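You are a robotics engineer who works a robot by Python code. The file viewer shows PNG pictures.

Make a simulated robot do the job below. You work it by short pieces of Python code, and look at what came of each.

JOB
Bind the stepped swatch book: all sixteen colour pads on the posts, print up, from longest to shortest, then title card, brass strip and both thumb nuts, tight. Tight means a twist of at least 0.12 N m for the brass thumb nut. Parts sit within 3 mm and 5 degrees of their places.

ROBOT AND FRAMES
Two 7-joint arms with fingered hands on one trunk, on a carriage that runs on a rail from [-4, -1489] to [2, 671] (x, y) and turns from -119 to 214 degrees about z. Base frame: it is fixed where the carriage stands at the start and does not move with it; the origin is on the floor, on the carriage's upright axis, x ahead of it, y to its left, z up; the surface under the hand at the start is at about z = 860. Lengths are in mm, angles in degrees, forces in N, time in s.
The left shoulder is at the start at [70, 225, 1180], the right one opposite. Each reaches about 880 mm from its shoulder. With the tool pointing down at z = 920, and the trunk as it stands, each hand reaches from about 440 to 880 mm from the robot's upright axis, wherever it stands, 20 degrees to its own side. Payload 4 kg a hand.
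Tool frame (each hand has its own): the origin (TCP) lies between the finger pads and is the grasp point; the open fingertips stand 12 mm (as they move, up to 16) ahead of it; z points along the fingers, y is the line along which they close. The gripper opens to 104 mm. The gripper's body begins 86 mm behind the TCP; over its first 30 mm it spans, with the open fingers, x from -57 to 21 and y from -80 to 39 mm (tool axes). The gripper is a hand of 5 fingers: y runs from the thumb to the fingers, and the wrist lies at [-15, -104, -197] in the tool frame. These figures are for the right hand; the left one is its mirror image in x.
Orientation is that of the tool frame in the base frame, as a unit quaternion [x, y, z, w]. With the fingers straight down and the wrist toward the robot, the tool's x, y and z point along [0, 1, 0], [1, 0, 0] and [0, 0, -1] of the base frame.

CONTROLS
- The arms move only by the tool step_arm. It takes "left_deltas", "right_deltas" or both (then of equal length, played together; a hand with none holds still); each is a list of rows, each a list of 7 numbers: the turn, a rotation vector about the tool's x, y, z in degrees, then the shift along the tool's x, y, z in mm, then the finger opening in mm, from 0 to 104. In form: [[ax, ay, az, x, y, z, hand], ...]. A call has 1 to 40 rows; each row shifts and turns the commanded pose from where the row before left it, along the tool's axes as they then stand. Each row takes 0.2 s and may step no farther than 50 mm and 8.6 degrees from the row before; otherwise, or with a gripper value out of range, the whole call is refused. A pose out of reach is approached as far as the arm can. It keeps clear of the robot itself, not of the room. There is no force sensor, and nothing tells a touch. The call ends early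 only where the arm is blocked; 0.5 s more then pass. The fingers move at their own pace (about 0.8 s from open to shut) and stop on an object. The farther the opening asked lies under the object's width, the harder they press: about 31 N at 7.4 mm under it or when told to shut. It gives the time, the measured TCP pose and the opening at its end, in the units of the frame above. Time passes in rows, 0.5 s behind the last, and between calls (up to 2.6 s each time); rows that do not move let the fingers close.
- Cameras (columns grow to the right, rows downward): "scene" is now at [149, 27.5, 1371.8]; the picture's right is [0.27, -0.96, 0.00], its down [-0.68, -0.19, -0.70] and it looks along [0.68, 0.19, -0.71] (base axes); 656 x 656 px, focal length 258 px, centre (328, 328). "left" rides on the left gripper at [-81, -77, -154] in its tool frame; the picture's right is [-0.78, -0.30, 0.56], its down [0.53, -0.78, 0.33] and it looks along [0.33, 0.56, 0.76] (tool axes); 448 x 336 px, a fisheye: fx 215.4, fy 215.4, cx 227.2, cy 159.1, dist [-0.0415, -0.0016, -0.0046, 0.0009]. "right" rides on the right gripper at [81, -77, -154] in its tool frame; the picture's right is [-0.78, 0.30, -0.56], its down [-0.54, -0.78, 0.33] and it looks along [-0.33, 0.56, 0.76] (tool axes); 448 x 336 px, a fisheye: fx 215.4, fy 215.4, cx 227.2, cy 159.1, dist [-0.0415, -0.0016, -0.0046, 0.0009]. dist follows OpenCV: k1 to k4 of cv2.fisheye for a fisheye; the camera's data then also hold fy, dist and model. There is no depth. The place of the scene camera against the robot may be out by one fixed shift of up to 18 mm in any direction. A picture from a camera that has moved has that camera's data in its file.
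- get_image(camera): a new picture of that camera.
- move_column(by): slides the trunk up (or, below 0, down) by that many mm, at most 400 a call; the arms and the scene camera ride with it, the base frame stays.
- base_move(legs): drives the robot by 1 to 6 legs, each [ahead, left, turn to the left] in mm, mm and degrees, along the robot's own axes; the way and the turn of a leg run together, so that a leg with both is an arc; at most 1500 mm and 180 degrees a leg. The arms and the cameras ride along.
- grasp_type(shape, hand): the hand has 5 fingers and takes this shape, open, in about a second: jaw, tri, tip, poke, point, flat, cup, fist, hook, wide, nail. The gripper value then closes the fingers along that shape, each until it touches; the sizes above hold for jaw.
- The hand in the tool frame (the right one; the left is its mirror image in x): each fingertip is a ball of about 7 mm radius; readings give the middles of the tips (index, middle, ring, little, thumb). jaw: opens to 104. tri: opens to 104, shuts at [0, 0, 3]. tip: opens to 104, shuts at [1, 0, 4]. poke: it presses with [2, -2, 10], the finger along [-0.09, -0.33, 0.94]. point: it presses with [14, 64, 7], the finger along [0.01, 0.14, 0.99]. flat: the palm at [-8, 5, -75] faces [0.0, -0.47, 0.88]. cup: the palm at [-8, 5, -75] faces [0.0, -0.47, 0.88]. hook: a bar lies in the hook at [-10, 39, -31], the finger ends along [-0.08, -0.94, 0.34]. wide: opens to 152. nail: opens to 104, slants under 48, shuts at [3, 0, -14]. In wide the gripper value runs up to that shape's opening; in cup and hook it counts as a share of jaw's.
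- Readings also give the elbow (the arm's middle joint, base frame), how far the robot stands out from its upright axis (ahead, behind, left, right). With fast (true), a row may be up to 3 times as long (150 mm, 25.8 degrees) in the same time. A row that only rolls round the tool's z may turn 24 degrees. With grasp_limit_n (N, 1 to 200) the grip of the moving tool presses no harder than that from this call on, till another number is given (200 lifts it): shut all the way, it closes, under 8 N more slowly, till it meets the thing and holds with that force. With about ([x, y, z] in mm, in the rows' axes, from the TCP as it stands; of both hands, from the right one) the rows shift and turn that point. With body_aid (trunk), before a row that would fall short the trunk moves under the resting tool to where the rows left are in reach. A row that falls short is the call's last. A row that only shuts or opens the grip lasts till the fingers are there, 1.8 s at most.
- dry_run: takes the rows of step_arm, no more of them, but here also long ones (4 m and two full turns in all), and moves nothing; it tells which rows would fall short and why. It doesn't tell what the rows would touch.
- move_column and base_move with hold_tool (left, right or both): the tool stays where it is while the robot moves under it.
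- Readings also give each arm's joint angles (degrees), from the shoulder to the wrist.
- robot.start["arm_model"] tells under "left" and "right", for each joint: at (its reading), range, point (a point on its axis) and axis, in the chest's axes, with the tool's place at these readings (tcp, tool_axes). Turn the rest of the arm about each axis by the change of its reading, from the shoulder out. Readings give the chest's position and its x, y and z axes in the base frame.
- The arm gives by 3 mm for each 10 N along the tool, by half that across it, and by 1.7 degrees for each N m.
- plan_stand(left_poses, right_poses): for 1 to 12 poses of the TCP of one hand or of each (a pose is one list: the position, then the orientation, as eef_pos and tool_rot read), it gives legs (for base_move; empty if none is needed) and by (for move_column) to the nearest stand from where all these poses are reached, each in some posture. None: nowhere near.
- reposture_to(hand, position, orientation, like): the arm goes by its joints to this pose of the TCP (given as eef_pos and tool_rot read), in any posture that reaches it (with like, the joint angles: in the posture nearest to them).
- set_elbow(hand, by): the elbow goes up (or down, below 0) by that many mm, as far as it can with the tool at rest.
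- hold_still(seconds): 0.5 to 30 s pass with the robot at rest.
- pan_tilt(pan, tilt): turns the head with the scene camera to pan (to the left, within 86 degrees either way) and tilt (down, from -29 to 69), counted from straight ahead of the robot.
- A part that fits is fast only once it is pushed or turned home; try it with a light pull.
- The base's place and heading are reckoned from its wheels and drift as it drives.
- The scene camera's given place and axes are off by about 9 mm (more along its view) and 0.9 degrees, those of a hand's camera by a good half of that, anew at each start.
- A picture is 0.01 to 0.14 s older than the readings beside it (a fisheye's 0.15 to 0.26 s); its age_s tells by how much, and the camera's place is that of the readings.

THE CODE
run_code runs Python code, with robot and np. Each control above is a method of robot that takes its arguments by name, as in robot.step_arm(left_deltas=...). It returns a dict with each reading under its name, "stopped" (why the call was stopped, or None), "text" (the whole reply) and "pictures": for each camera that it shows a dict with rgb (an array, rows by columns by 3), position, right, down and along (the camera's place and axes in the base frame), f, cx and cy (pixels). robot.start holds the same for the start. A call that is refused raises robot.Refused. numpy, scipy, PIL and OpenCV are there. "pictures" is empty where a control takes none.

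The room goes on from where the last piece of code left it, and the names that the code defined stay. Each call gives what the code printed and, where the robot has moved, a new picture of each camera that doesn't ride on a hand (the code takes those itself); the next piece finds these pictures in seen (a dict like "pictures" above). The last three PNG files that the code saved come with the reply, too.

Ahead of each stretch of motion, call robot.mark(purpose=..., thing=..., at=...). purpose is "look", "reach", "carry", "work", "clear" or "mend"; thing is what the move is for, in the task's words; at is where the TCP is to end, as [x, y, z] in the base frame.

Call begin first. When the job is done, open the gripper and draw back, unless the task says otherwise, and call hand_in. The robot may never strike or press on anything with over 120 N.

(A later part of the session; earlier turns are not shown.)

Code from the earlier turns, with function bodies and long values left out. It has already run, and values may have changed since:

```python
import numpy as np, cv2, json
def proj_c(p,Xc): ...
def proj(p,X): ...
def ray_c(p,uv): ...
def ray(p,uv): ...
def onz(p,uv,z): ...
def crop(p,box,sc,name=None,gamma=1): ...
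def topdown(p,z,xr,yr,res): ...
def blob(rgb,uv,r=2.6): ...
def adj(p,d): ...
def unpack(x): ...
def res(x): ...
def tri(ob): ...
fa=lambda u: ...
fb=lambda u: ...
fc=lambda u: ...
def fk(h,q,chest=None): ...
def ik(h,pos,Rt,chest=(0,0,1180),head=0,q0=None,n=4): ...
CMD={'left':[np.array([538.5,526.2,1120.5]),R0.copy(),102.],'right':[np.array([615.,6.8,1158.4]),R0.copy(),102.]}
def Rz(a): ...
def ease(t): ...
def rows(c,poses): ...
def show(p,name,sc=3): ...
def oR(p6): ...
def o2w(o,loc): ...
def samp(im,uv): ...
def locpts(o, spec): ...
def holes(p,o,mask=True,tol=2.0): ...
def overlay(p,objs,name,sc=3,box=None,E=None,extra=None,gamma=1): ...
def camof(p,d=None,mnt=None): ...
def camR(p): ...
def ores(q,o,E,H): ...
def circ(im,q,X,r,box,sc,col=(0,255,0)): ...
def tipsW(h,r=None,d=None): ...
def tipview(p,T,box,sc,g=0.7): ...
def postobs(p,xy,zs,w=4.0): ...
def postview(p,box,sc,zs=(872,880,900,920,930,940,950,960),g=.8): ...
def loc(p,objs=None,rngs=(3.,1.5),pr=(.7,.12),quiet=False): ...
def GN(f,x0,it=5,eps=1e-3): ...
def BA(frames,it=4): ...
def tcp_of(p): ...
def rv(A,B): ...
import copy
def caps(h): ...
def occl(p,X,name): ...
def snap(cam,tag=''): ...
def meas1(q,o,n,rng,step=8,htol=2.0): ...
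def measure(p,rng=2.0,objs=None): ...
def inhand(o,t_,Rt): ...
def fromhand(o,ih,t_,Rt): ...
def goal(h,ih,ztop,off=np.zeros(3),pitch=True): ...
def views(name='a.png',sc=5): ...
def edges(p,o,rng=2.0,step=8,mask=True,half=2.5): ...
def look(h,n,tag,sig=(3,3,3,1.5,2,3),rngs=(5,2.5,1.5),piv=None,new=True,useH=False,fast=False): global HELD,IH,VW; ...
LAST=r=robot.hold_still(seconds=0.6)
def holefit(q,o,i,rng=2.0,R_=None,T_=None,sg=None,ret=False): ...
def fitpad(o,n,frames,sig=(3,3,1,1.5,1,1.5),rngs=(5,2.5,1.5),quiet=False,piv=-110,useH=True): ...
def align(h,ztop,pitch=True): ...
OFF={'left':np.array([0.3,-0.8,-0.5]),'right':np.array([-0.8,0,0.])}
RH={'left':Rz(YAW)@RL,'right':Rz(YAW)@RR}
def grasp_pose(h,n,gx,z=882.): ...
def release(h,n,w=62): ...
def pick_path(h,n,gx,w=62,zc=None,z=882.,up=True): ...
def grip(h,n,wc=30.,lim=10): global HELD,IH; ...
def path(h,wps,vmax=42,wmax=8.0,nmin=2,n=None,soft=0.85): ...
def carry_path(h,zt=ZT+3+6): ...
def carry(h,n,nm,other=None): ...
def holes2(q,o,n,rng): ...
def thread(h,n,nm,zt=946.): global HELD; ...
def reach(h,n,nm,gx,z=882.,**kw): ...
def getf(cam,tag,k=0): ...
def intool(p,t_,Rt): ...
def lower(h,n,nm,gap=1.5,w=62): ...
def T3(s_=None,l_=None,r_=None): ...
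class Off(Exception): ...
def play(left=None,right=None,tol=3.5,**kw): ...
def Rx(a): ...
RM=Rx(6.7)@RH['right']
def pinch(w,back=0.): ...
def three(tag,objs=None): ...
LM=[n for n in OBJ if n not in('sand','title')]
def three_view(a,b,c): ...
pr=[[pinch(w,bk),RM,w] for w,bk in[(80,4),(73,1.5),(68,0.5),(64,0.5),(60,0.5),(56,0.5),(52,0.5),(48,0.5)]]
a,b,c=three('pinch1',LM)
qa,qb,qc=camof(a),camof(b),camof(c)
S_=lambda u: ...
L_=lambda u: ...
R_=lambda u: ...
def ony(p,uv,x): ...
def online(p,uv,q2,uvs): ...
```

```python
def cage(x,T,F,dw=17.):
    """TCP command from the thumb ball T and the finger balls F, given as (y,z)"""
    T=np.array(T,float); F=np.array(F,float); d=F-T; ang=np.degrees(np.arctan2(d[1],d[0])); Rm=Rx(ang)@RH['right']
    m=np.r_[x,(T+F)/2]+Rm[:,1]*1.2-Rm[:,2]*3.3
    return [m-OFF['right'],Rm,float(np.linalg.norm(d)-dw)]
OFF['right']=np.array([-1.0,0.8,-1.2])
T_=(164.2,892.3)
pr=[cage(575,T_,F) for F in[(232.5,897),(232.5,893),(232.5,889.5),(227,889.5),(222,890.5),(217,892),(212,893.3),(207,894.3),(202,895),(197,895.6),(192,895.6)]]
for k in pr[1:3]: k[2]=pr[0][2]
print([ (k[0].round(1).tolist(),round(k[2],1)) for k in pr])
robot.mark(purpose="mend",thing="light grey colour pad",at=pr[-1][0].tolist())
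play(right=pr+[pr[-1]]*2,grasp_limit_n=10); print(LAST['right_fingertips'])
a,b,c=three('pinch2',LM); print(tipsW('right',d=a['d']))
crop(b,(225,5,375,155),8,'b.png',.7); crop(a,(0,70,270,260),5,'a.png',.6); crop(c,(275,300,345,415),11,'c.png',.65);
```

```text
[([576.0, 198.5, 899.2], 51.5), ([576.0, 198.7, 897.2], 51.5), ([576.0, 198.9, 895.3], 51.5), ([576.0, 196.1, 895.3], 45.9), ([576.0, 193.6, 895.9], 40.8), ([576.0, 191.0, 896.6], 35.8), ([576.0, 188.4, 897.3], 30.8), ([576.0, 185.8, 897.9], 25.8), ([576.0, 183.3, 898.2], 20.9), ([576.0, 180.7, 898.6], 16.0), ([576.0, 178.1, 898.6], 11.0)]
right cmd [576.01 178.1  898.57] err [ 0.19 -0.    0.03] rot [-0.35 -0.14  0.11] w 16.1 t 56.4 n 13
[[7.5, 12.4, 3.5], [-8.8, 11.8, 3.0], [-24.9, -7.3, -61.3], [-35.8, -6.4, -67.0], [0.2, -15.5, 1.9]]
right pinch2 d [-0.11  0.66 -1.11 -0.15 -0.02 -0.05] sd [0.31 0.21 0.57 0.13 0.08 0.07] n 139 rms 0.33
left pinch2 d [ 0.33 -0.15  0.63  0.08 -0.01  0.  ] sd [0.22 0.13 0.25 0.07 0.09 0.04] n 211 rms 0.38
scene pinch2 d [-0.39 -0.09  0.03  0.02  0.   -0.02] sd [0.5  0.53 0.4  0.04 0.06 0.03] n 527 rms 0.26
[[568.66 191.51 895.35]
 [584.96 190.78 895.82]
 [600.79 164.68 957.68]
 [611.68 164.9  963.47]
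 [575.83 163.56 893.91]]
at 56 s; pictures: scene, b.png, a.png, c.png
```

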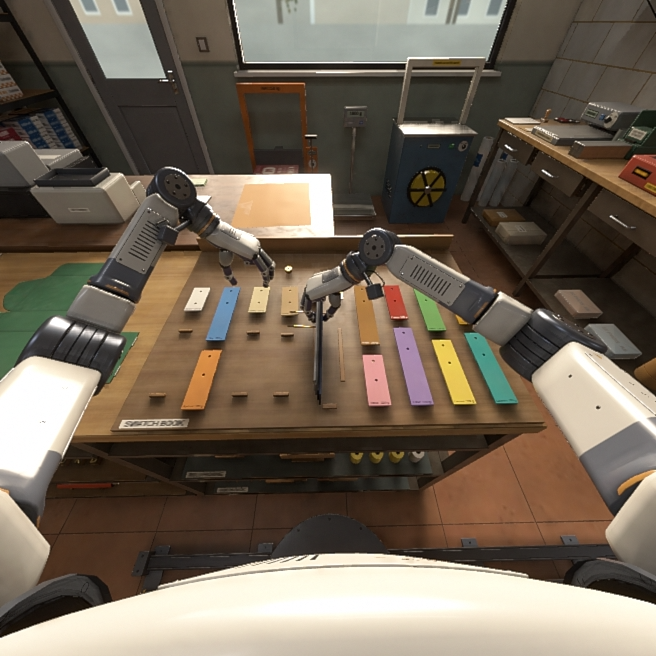

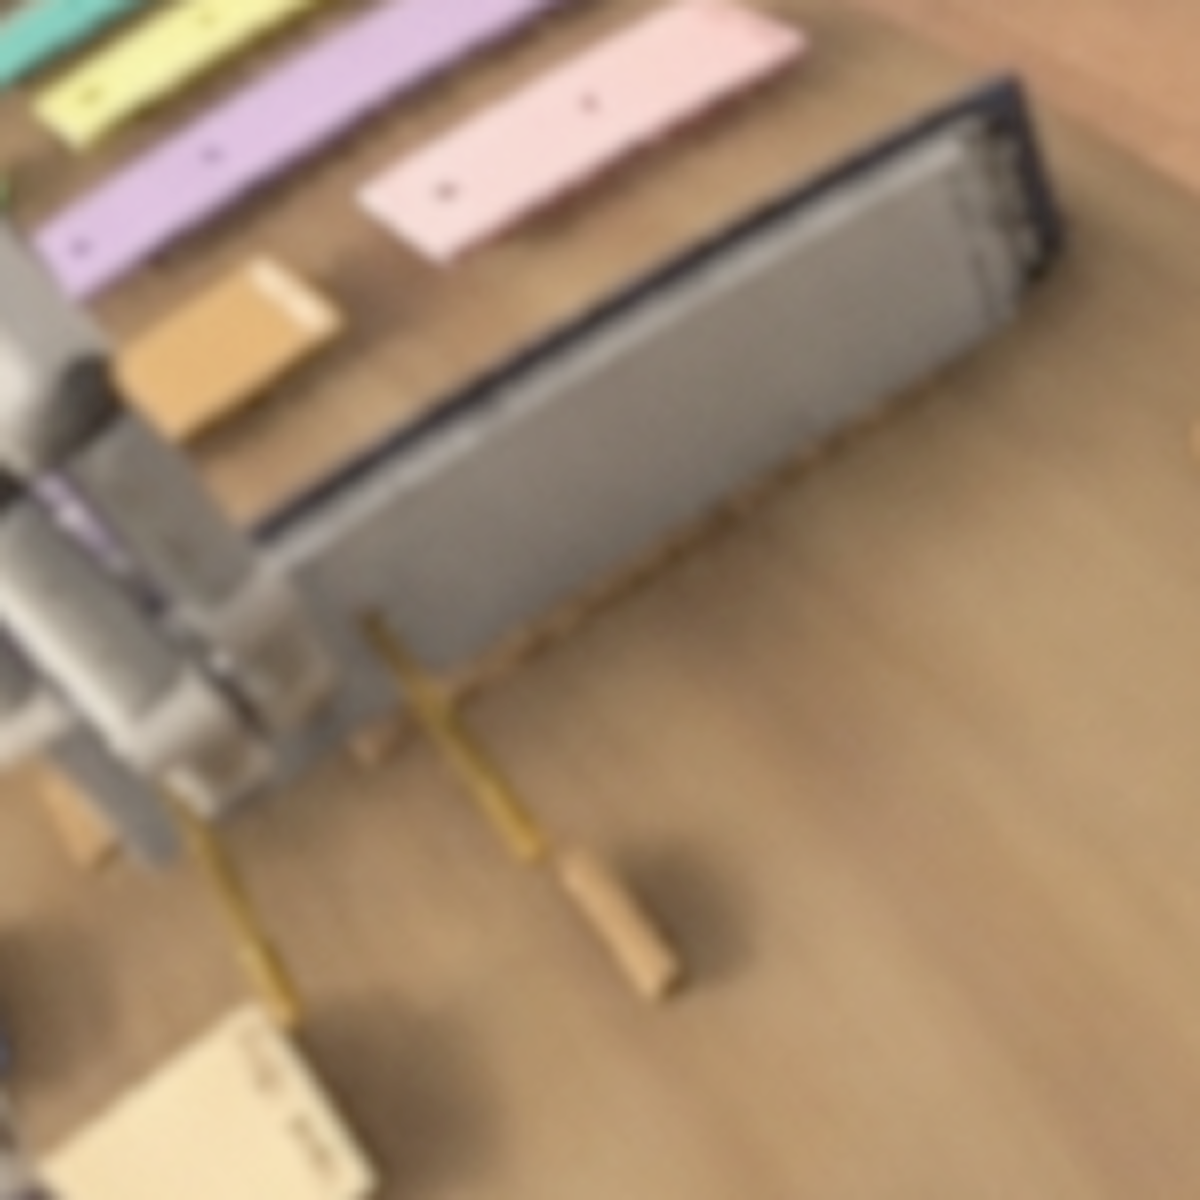

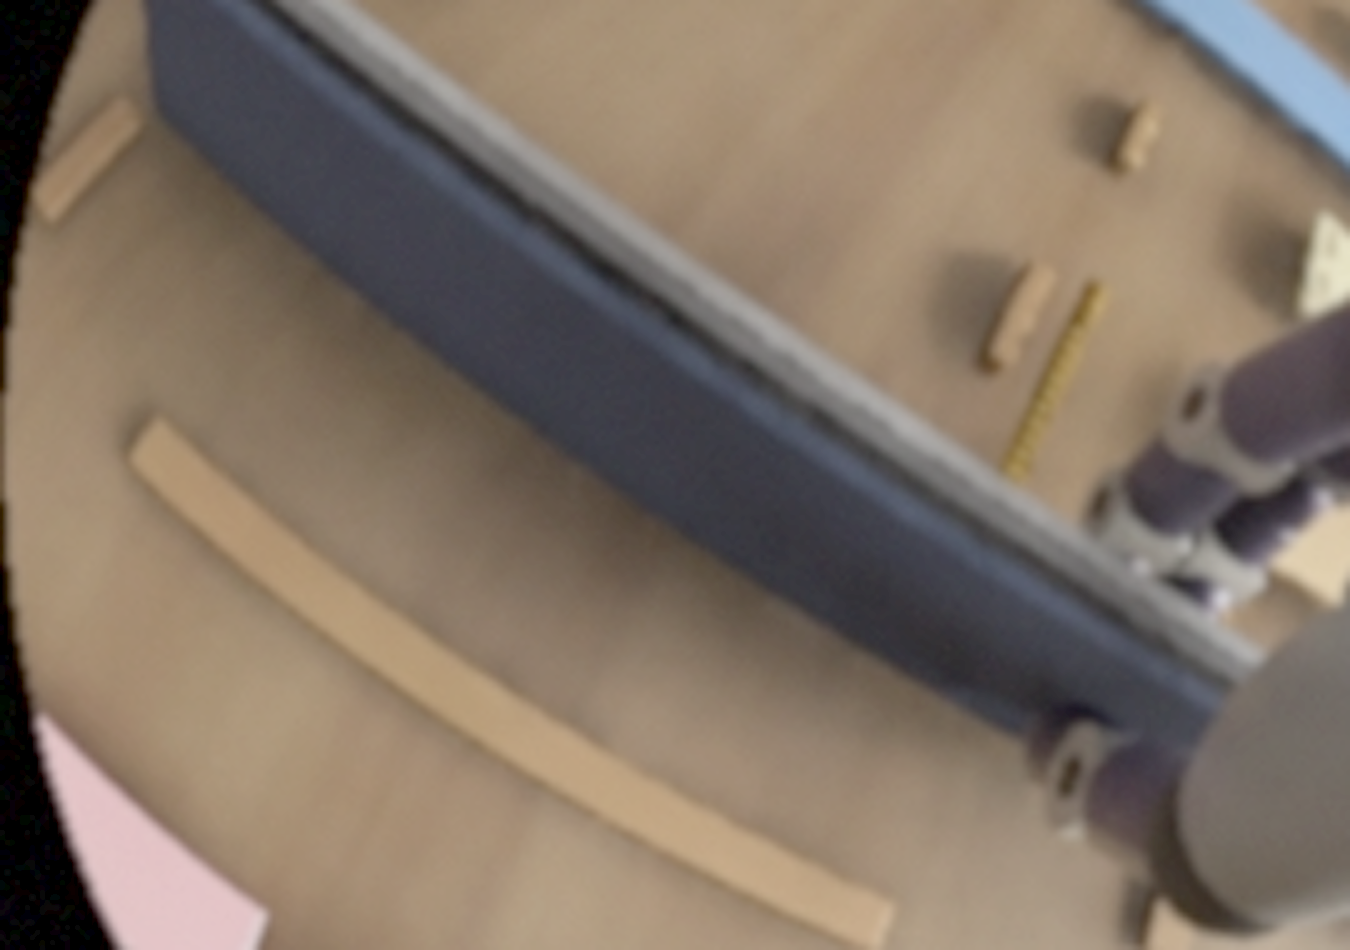

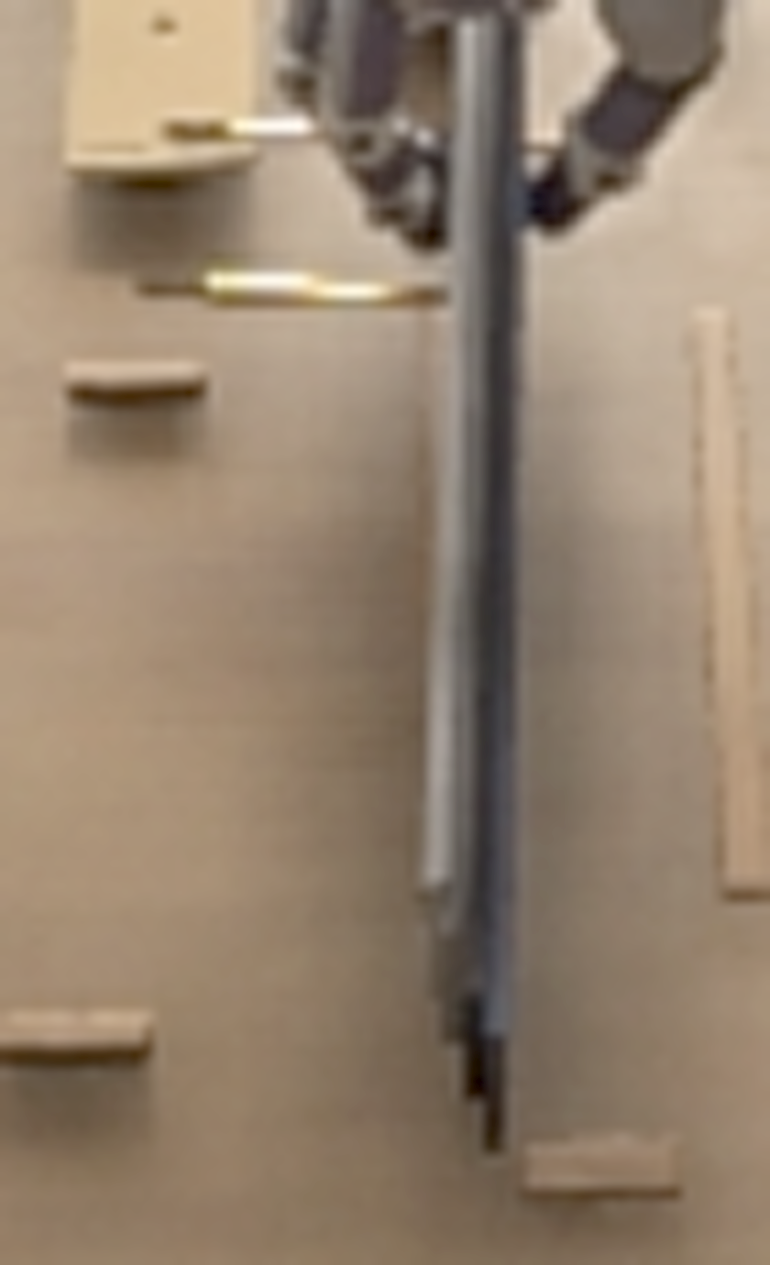

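```python
ZTAB=866.5
def bookpt(th,yh,out,s_,zh=ZTAB):
    t=np.radians(th); return np.array([yh+out*np.cos(t)-s_*np.sin(t),zh+out*np.sin(t)+s_*np.cos(t)])
p0,Rc,w=CMD['right']; H0=np.array([0,172.6,ZTAB]); pr=[]
for t in ease(np.arange(1,11)/10):
    dR=Rx(25*t); pr.append([H0+dR@(p0-H0)+[0,3.6*t**2,0.3*t],dR@Rc,w])
print(robot.dry_run(right_deltas=rows(CMD['right'],pr))['text'])
robot.mark(purpose="mend",thing="tipped swatch book",at=pr[-1][0].tolist())
play(right=pr+[pr[-1]]*2); print(LAST['right_fingertips'],LAST['right_elbow'])
a,b,c=three('lean28',LM); print(tipsW('right',d=a['d']))
crop(b,(225,5,375,155),8,'b.png',.7); crop(a,(0,70,270,260),5,'a.png',.6); crop(c,(275,300,345,415),11,'c.png',.65);
```

```text
every row is in reach
right fingertips at the last pose, as now bent (base frame): [[568.0, 180.0, 902.0], [585.0, 179.0, 902.0], [601.0, 129.0, 947.0], [612.0, 126.0, 951.0], [576.0, 156.0, 889.0]]
right cmd [576.01 167.63 898.19] err [1.89 0.07 0.11] rot [ 0.03 -0.09 -0.03] w 13.3 t 59.0 n 12
[[9.1, 10.9, 5.7], [-9.4, 11.6, 3.5], [-25.0, -4.2, -65.1], [-37.3, -4.3, -69.8], [0.2, -15.5, 1.9]] [321.9, -195.7, 989.7]
right lean28 d [-0.8   0.72 -0.14  0.09 -0.03  0.09] sd [0.37 0.18 0.34 0.11 0.12 0.06] n 65 rms 0.37
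left lean28 d [ 0.58 -0.14  0.48  0.1  -0.01 -0.01] sd [0.21 0.12 0.25 0.06 0.08 0.03] n 230 rms 0.37
scene lean28 d [-0.34 -0.28  0.    0.04  0.01 -0.02] sd [0.55 0.63 0.43 0.05 0.06 0.04] n 402 rms 0.27
[[568.06 180.73 899.09]
 [586.56 180.08 901.3 ]
 [602.   130.37 951.19]
 [614.29 127.75 955.12]
 [576.84 156.27 888.36]]
at 59 s; pictures: scene, b.png, a.png, c.png
```

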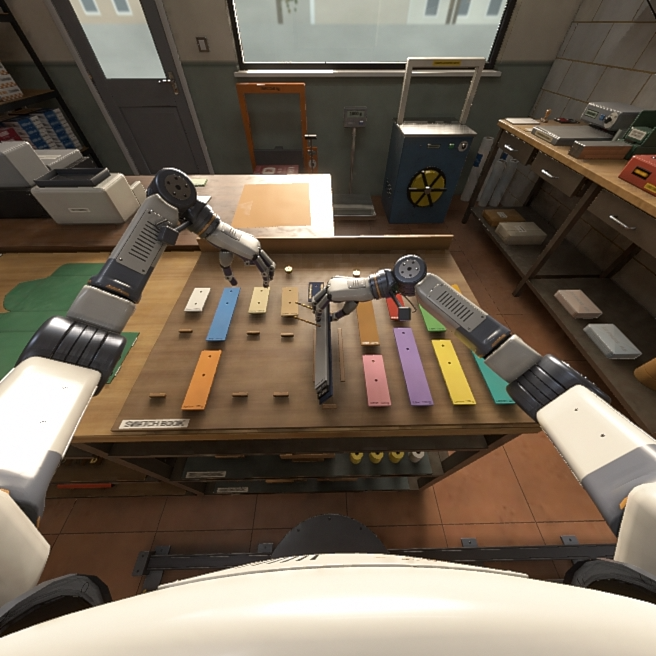

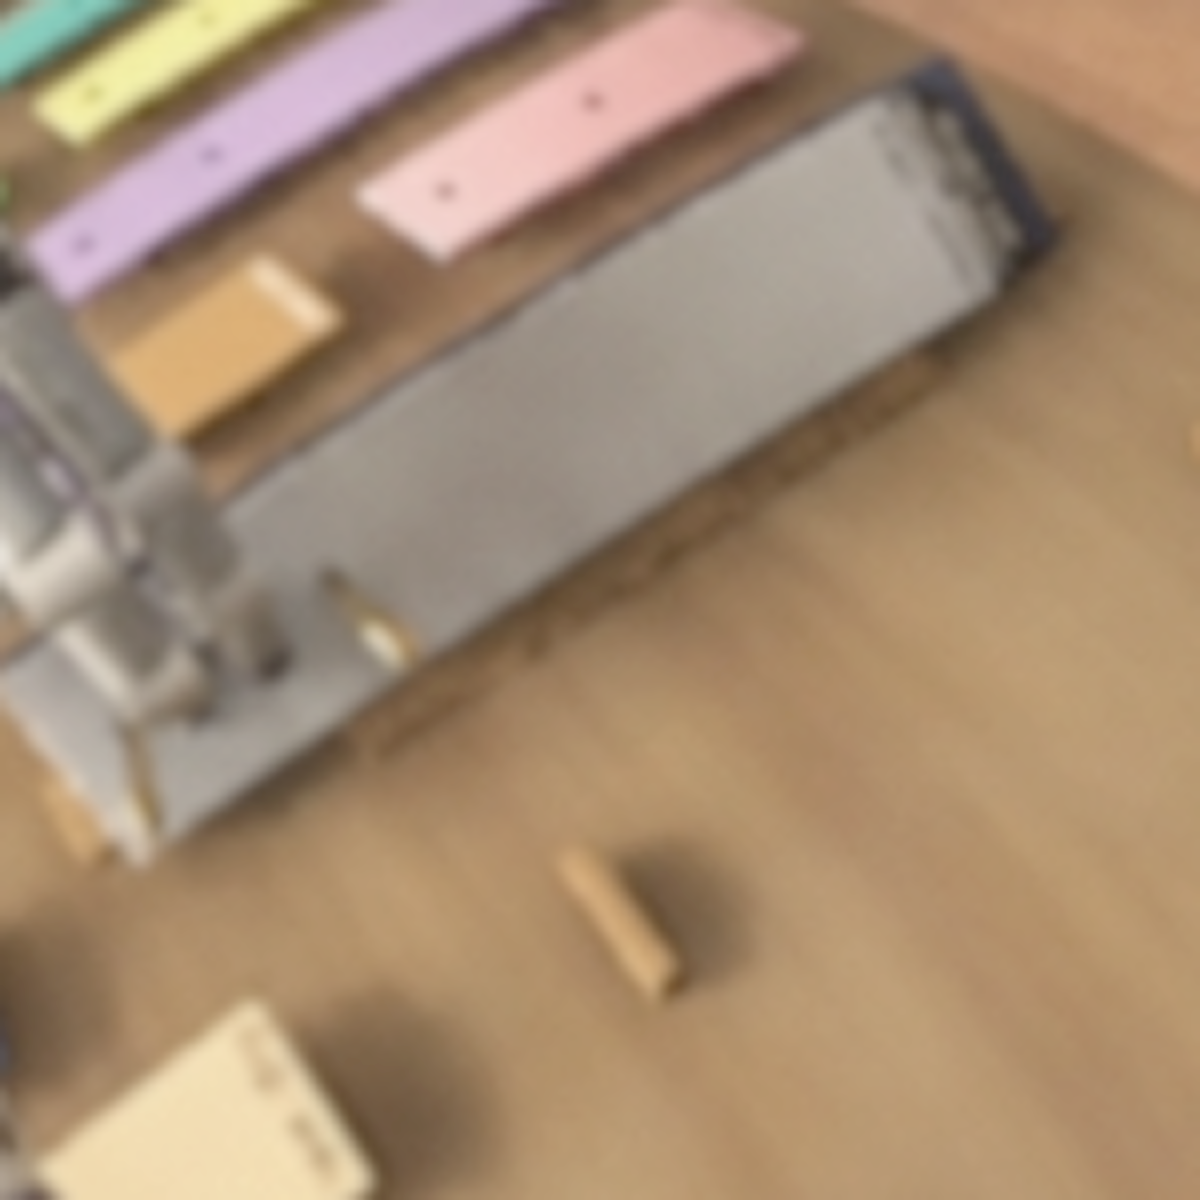

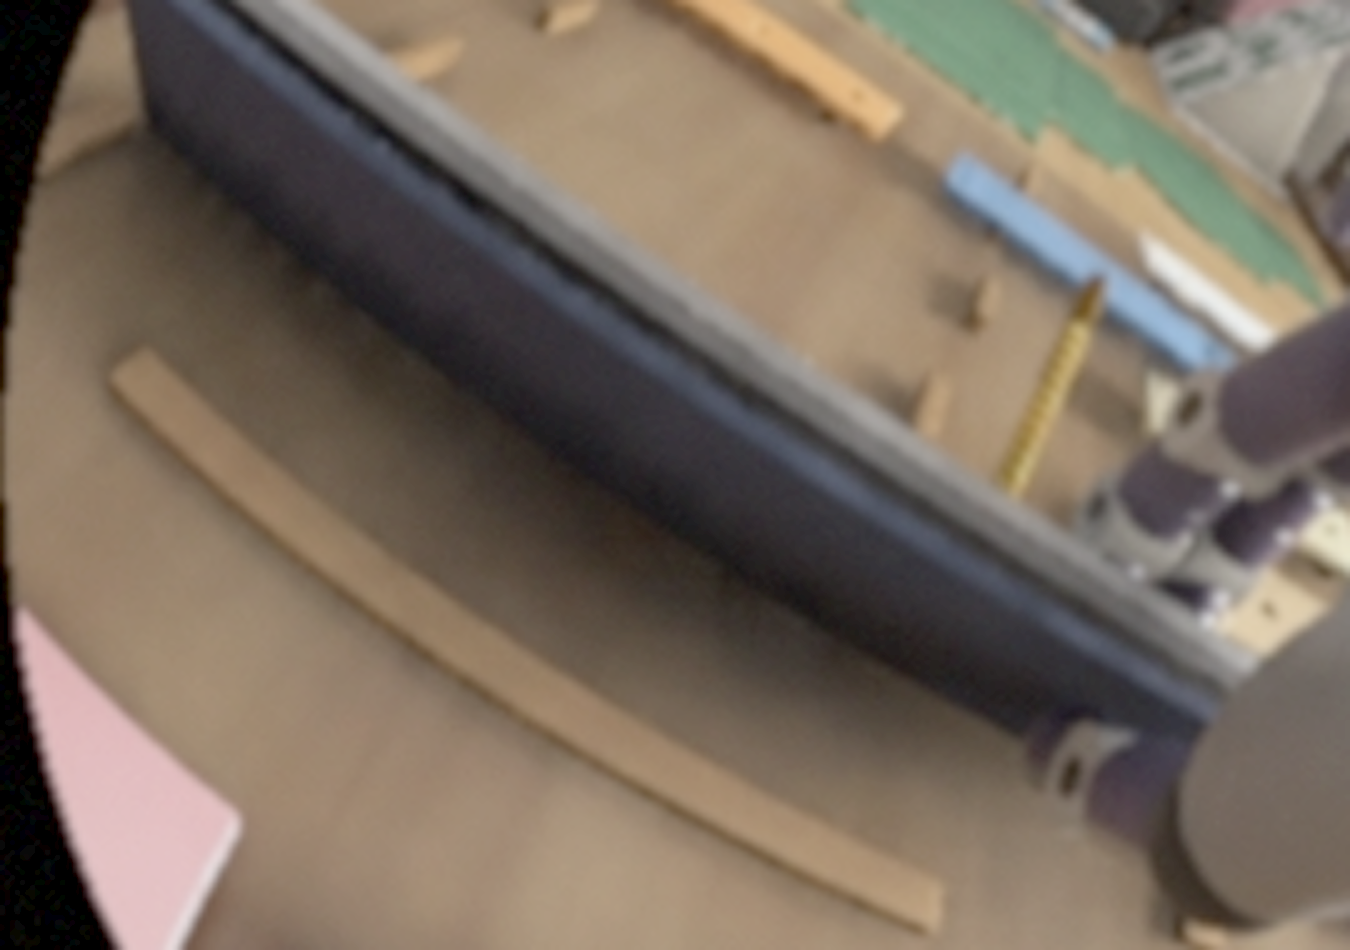

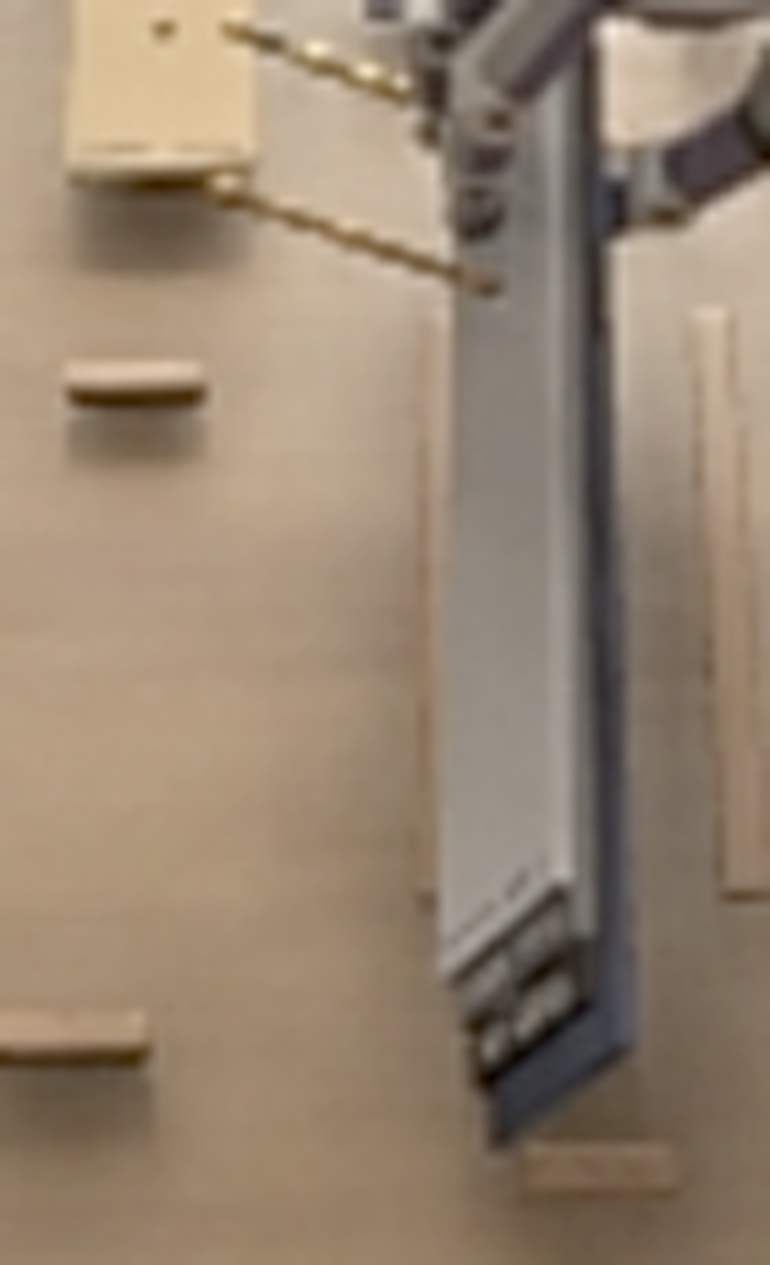

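```python
LG=dict(p=np.r_[598.5,bookpt(28,176.5,14.2,25),-0.7,0,-62],L=221.1,W=45.07,e=16.07,t=2.2)
for p in(a,b,c): p['block']={}
LG=fitpad(LG,'lgrey',[b,c],sig=(3,3,3,2,2,4),rngs=(4,2.5,1.5),piv=-100,useH=False)
CV=dict(p=LG['p'].copy(),L=251.5,W=50.,e=17.,t=4.3); CV['p'][:3]=o2w(LG,[0,0,-9.9])
CB=copy.deepcopy(CV); CB['p'][:3]=o2w(LG,[0,0,-14.2])
print(o2w(CB,[[17,25,0],[-234.5,25,0],[17,-25,0],[-234.5,-25,0]]))
overlay(camof(b),[LG,CV],'b.png',8,(225,5,375,155),gamma=.7); overlay(camof(a),[CB],'a.png',5,(0,70,270,260),gamma=.6); overlay(camof(c),[LG,CV],'c.png',11,(275,300,345,415),gamma=.65);
```

```text
lgrey pose [598.67 171.93 895.66  -1.04   0.53 -54.86] dx [ 0.19 -4.77  1.35 -0.34  0.53  7.14] sd [0.42 0.3  0.34 0.23 0.28 0.88]
    left s0:35/-0.05 s1:28/-0.07 s2:5/-0.14 s3:3/-1.13 H None []
    scene s0:23/0.02 s1:32/-0.17 s3:7/0.14 H None []
[[615.46 174.4  866.89]
 [364.01 178.98 869.21]
 [615.31 145.62 907.77]
 [363.86 150.2  910.1 ]]
at 59 s; pictures: b.png, a.png, c.png
```

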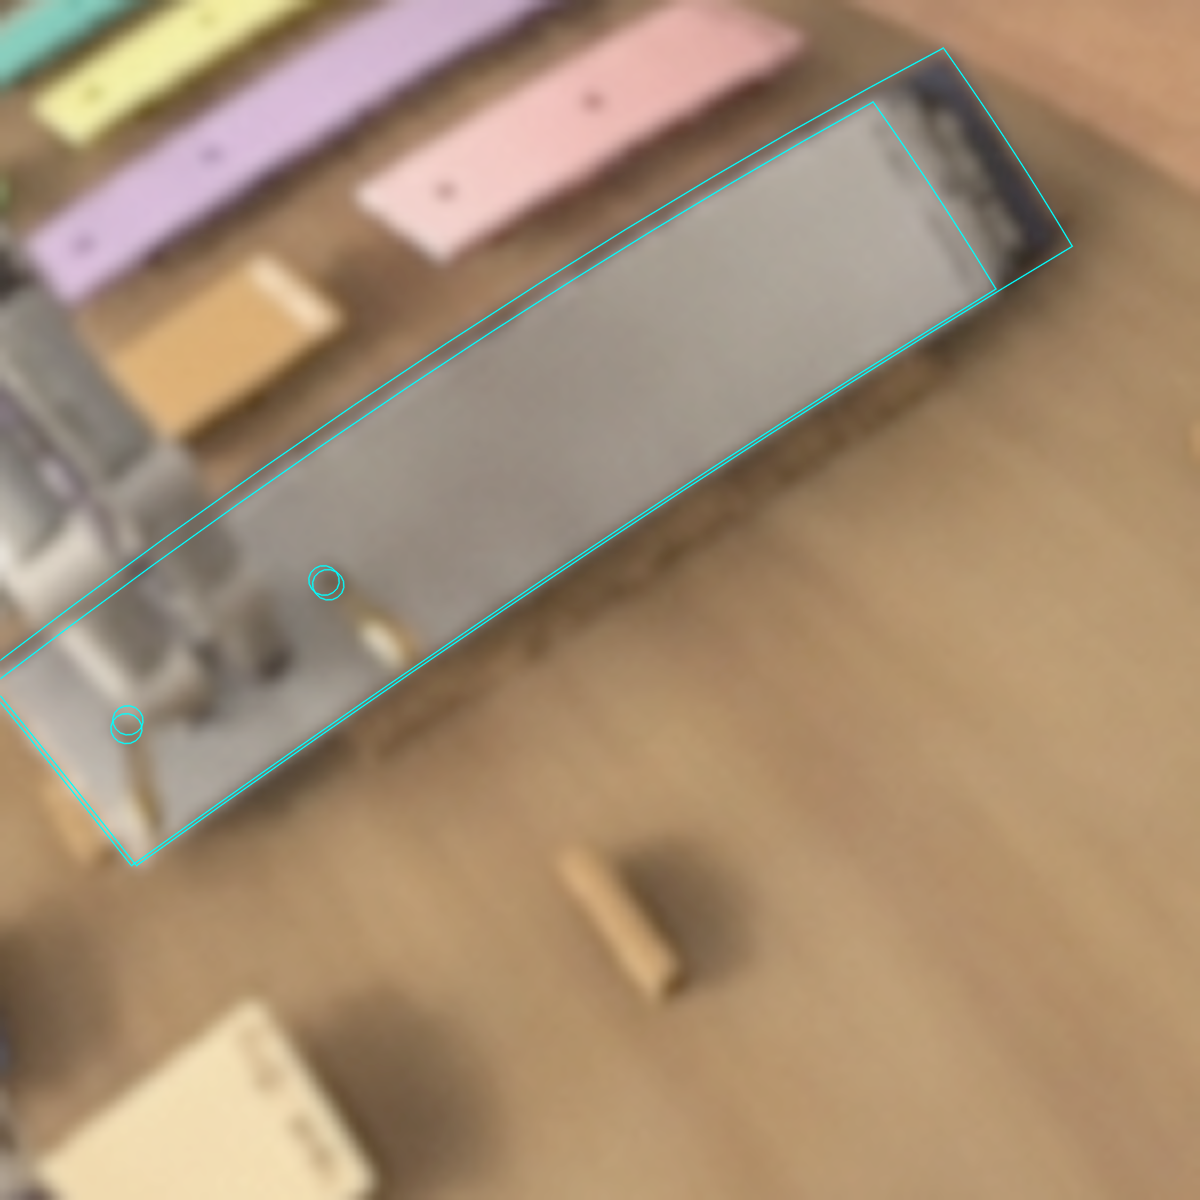

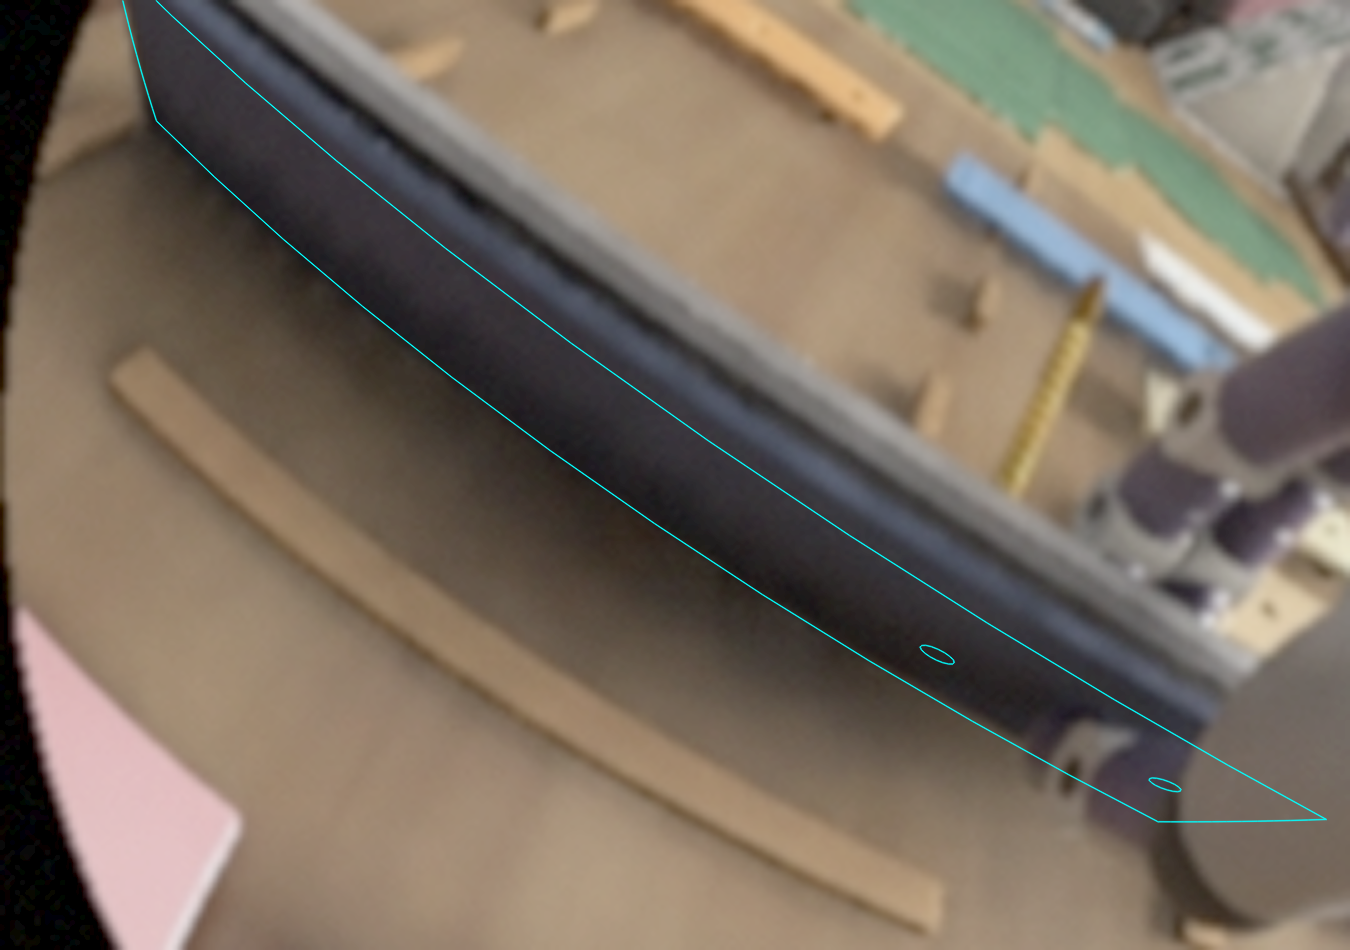

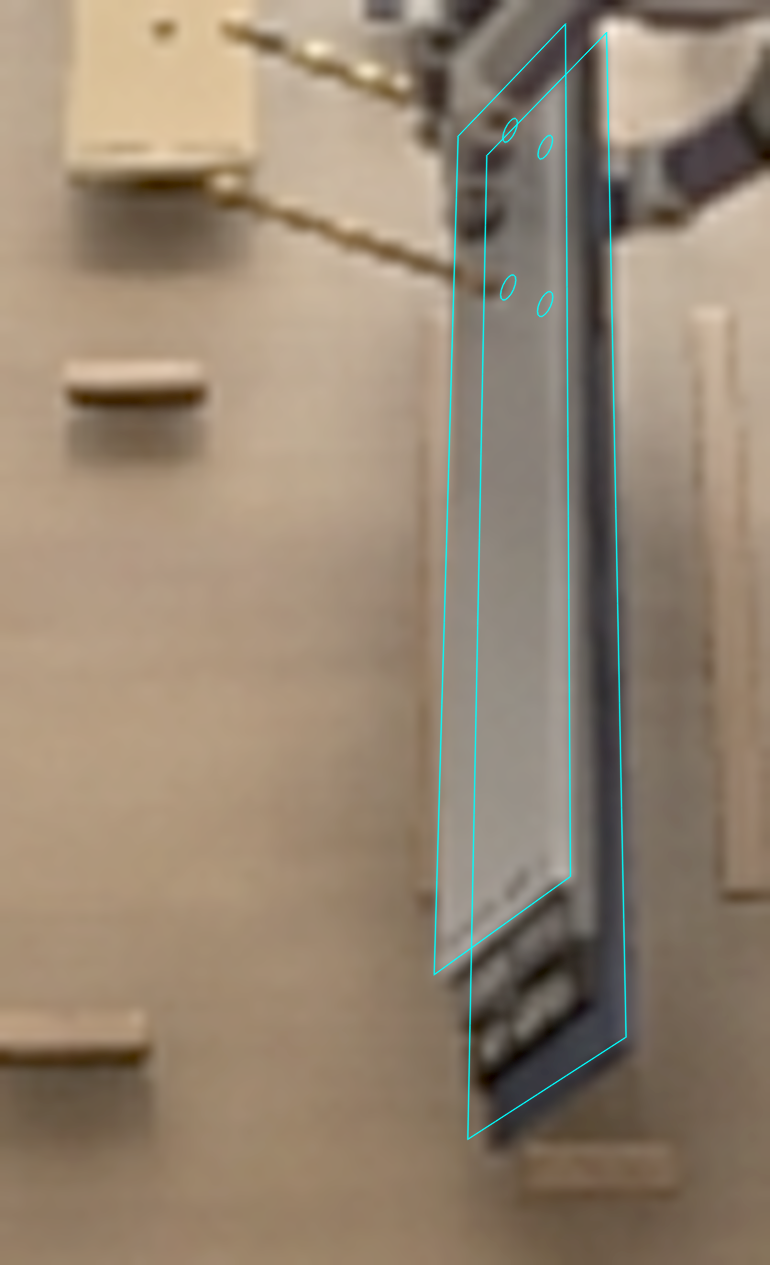

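```python
OFF['right']=np.array([0.,0.5,-0.3])
def byThumb(x,T,phi,w):
    Rm=Rx(phi)@RH['right']; return [np.r_[x,T]+Rm[:,1]*((w+17)/2+1.2)-Rm[:,2]*2.5-OFF['right'],Rm,float(w)]
YH=175.6
k=byThumb(576,bookpt(30,YH,-7,28.3),31.7,11); print(k[0]-CMD['right'][0])
wps=[byThumb(576,bookpt(30,YH,-9,29),31.7,20),byThumb(574,bookpt(30,YH,-9,41),31.7,20)]
pr=[wps[0],wps[0]]; sv=CMD['right']; CMD['right']=wps[0]
pr+=path('right',[wps[1],byThumb(560,bookpt(30,YH,-9,42),31.7,20),byThumb(482,bookpt(30,YH+.5,-9,42),31.7,20)],vmax=16); CMD['right']=sv
print(robot.dry_run(right_deltas=rows(CMD['right'],pr))['text'])
robot.mark(purpose="mend",thing="tipped swatch book",at=pr[-1][0].tolist())
play(right=pr+[pr[-1]]); print(LAST['right_fingertips'],LAST['right_elbow'])
a,b,c=three('slid',LM); print(tipsW('right',d=a['d']))
crop(b,(205,0,375,160),7,'b.png',.7); show(a,'a.png',2); crop(c,(275,280,385,415),8,'c.png',.65);
```

```text
[ 0.09 -1.13 -0.27]
every row is in reach
right fingertips at the last pose, as now bent (base frame): [[473.0, 174.0, 914.0], [491.0, 174.0, 914.0], [507.0, 125.0, 964.0], [519.0, 121.0, 968.0], [482.0, 151.0, 902.0]]
right cmd [482.12 162.25 911.15] err [-0.42  1.55 -1.45] rot [-0.01 -0.2  -0.06] w 19.3 t 61.8 n 13
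[[8.1, 16.4, 3.6], [-8.8, 14.2, 2.6], [-24.5, -5.1, -64.5], [-37.5, -5.6, -70.0], [-0.8, -18.1, 3.2]] [270.6, -256.6, 982.7]
right slid d [-1.13  1.86 -0.53 -0.01 -0.32 -0.08] sd [0.21 0.18 0.39 0.11 0.12 0.05] n 68 rms 0.48
left slid d [ 0.47 -0.29  0.68  0.12 -0.01 -0.  ] sd [0.26 0.11 0.25 0.05 0.12 0.03] n 251 rms 0.36
scene slid d [-0.31 -0.18 -0.1   0.02  0.   -0.01] sd [0.54 0.63 0.42 0.05 0.06 0.04] n 351 rms 0.25
[[472.56 181.57 914.67]
 [489.44 179.05 914.47]
 [504.46 127.27 961.53]
 [517.41 123.85 966.03]
 [481.33 151.93 896.95]]
at 62 s; pictures: scene, b.png, a.png, c.png
```

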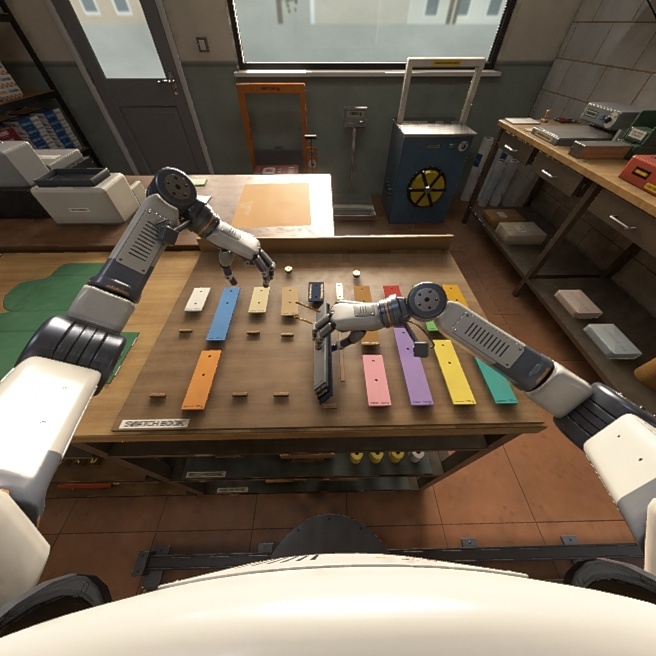

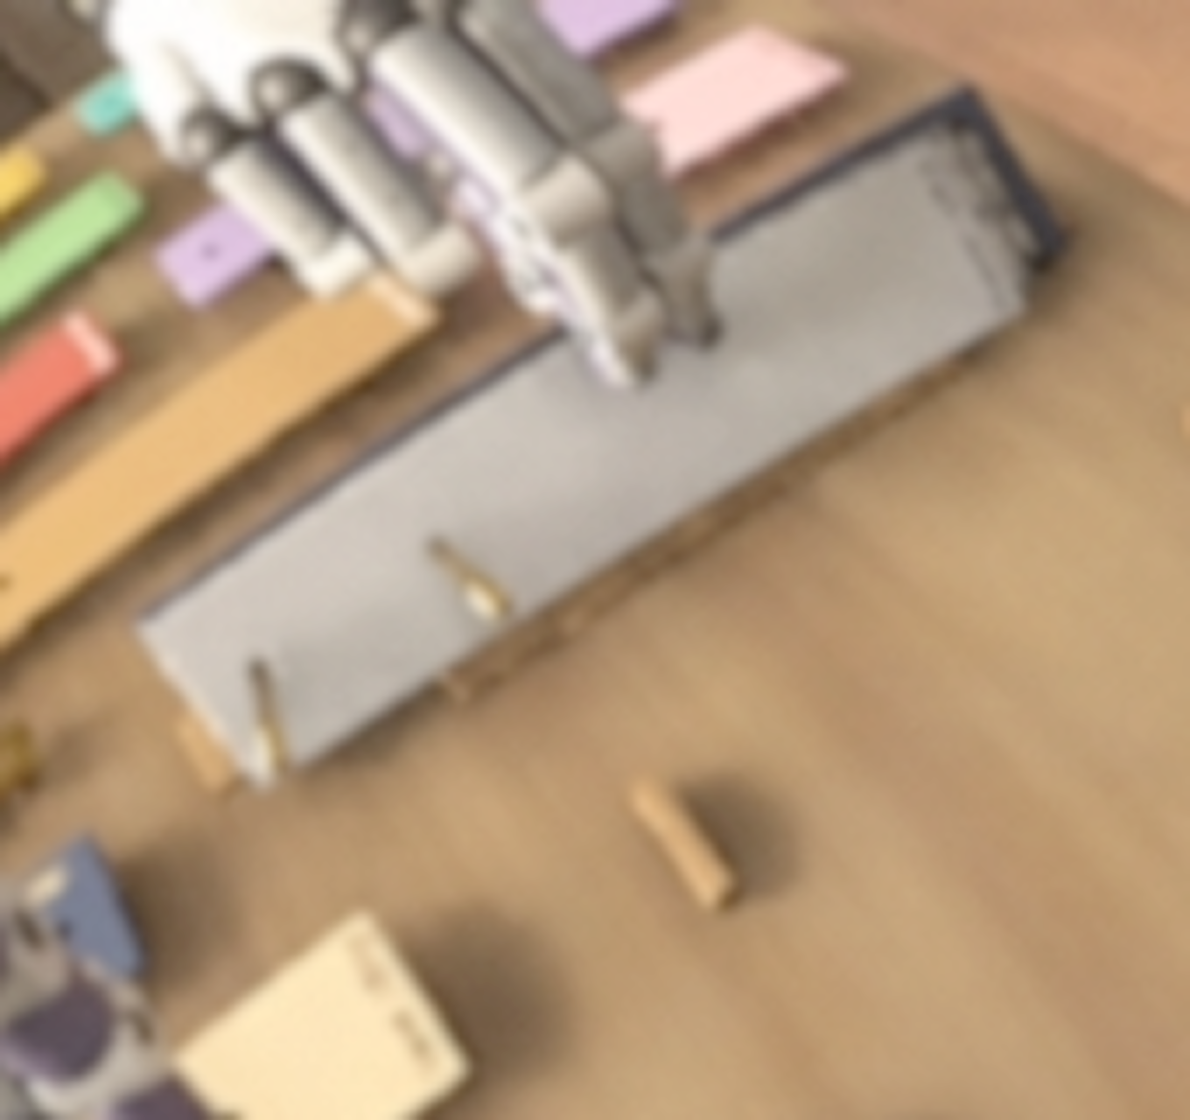

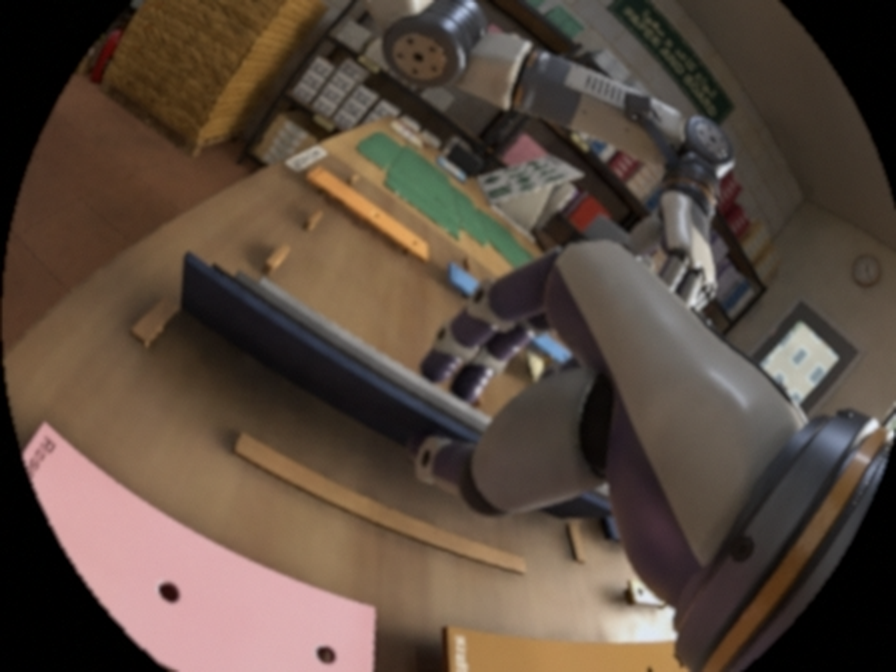

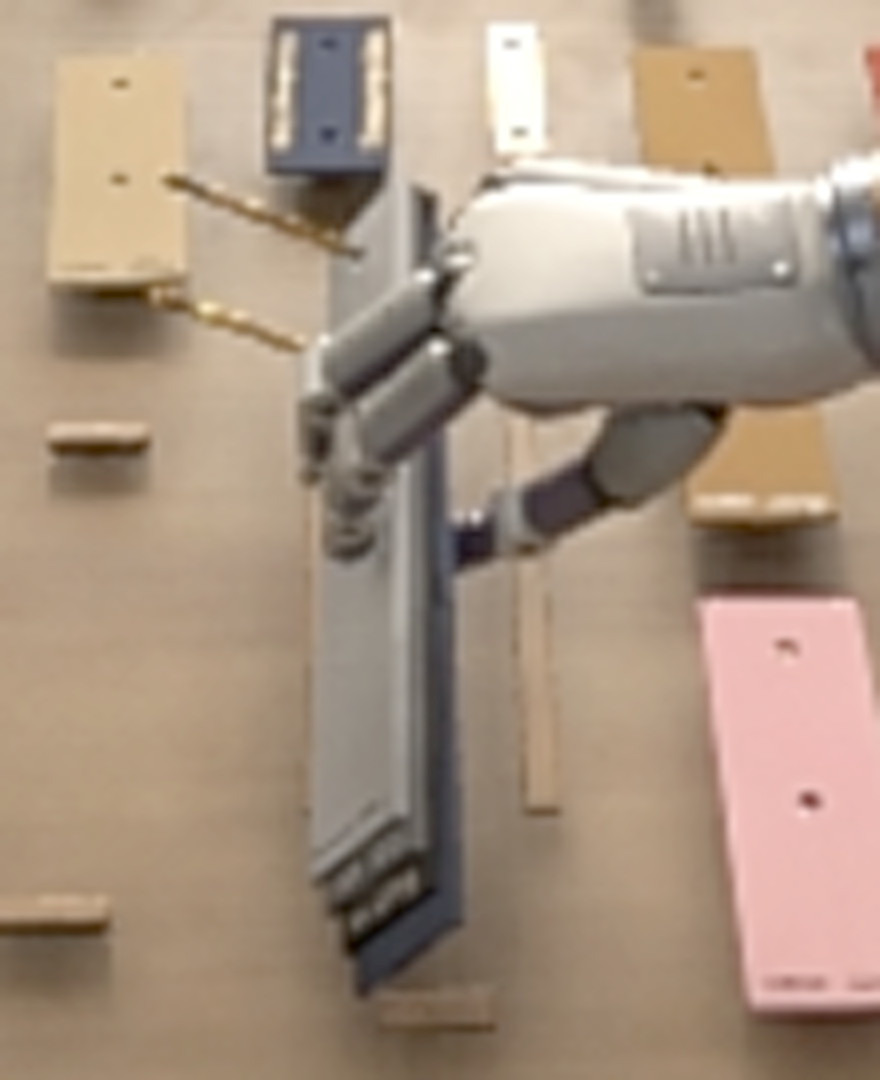

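```python
OFF['right']=np.array([-1.,1.5,-1.2]); YH=177.
keys=[(bookpt(35,YH,-7.5,42),31.5,20),(bookpt(40,YH,-7,43),30.5,20),(bookpt(45,YH,-7,44),29,24),(bookpt(50,YH,-7,45),27,29),(bookpt(55,YH,-7,46),25,34),(bookpt(59,YH,-7,47),23,39),(np.array([130.,882.]),21.5,44)]
pr=[byThumb(482,T,ph,w) for T,ph,w in keys]
robot.mark(purpose="mend",thing="tipped swatch book",at=pr[-1][0].tolist())
play(right=pr+[pr[-1]]*2); print(LAST['right_fingertips'],LAST['right_elbow'])
a,b,c=three('lean62',LM); print(tipsW('right',d=a['d']))
crop(b,(205,0,375,160),7,'b.png',.7); show(a,'a.png',2); crop(c,(275,280,385,415),8,'c.png',.65);
```

```text
right cmd [483.19 157.08 897.14] err [-0.59 -0.48  0.46] rot [-0.05  0.07 -0.1 ] w 46.0 t 64.2 n 9
[[9.5, 28.8, 3.9], [-9.1, 28.6, 4.7], [-23.9, -7.5, -55.9], [-36.0, -9.1, -62.2], [0.2, -32.1, 3.2]] [288.8, -254.8, 1001.3]
right lean62 d [ 0.47  0.87 -0.71 -0.09 -0.34  0.11] sd [0.17 0.12 0.32 0.1  0.14 0.04] n 76 rms 0.47
left lean62 d [ 0.64 -0.29  0.64  0.15  0.01 -0.02] sd [0.22 0.11 0.25 0.05 0.09 0.03] n 254 rms 0.37
scene lean62 d [-0.4  -0.09 -0.12  0.01 -0.01 -0.02] sd [0.53 0.58 0.4  0.04 0.06 0.03] n 396 rms 0.23
[[473.71 185.77 903.73]
 [492.31 185.77 902.96]
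 [506.69 130.   946.28]
 [518.76 126.15 951.6 ]
 [482.75 128.74 882.22]]
at 64 s; pictures: scene, b.png, a.png, c.png
```

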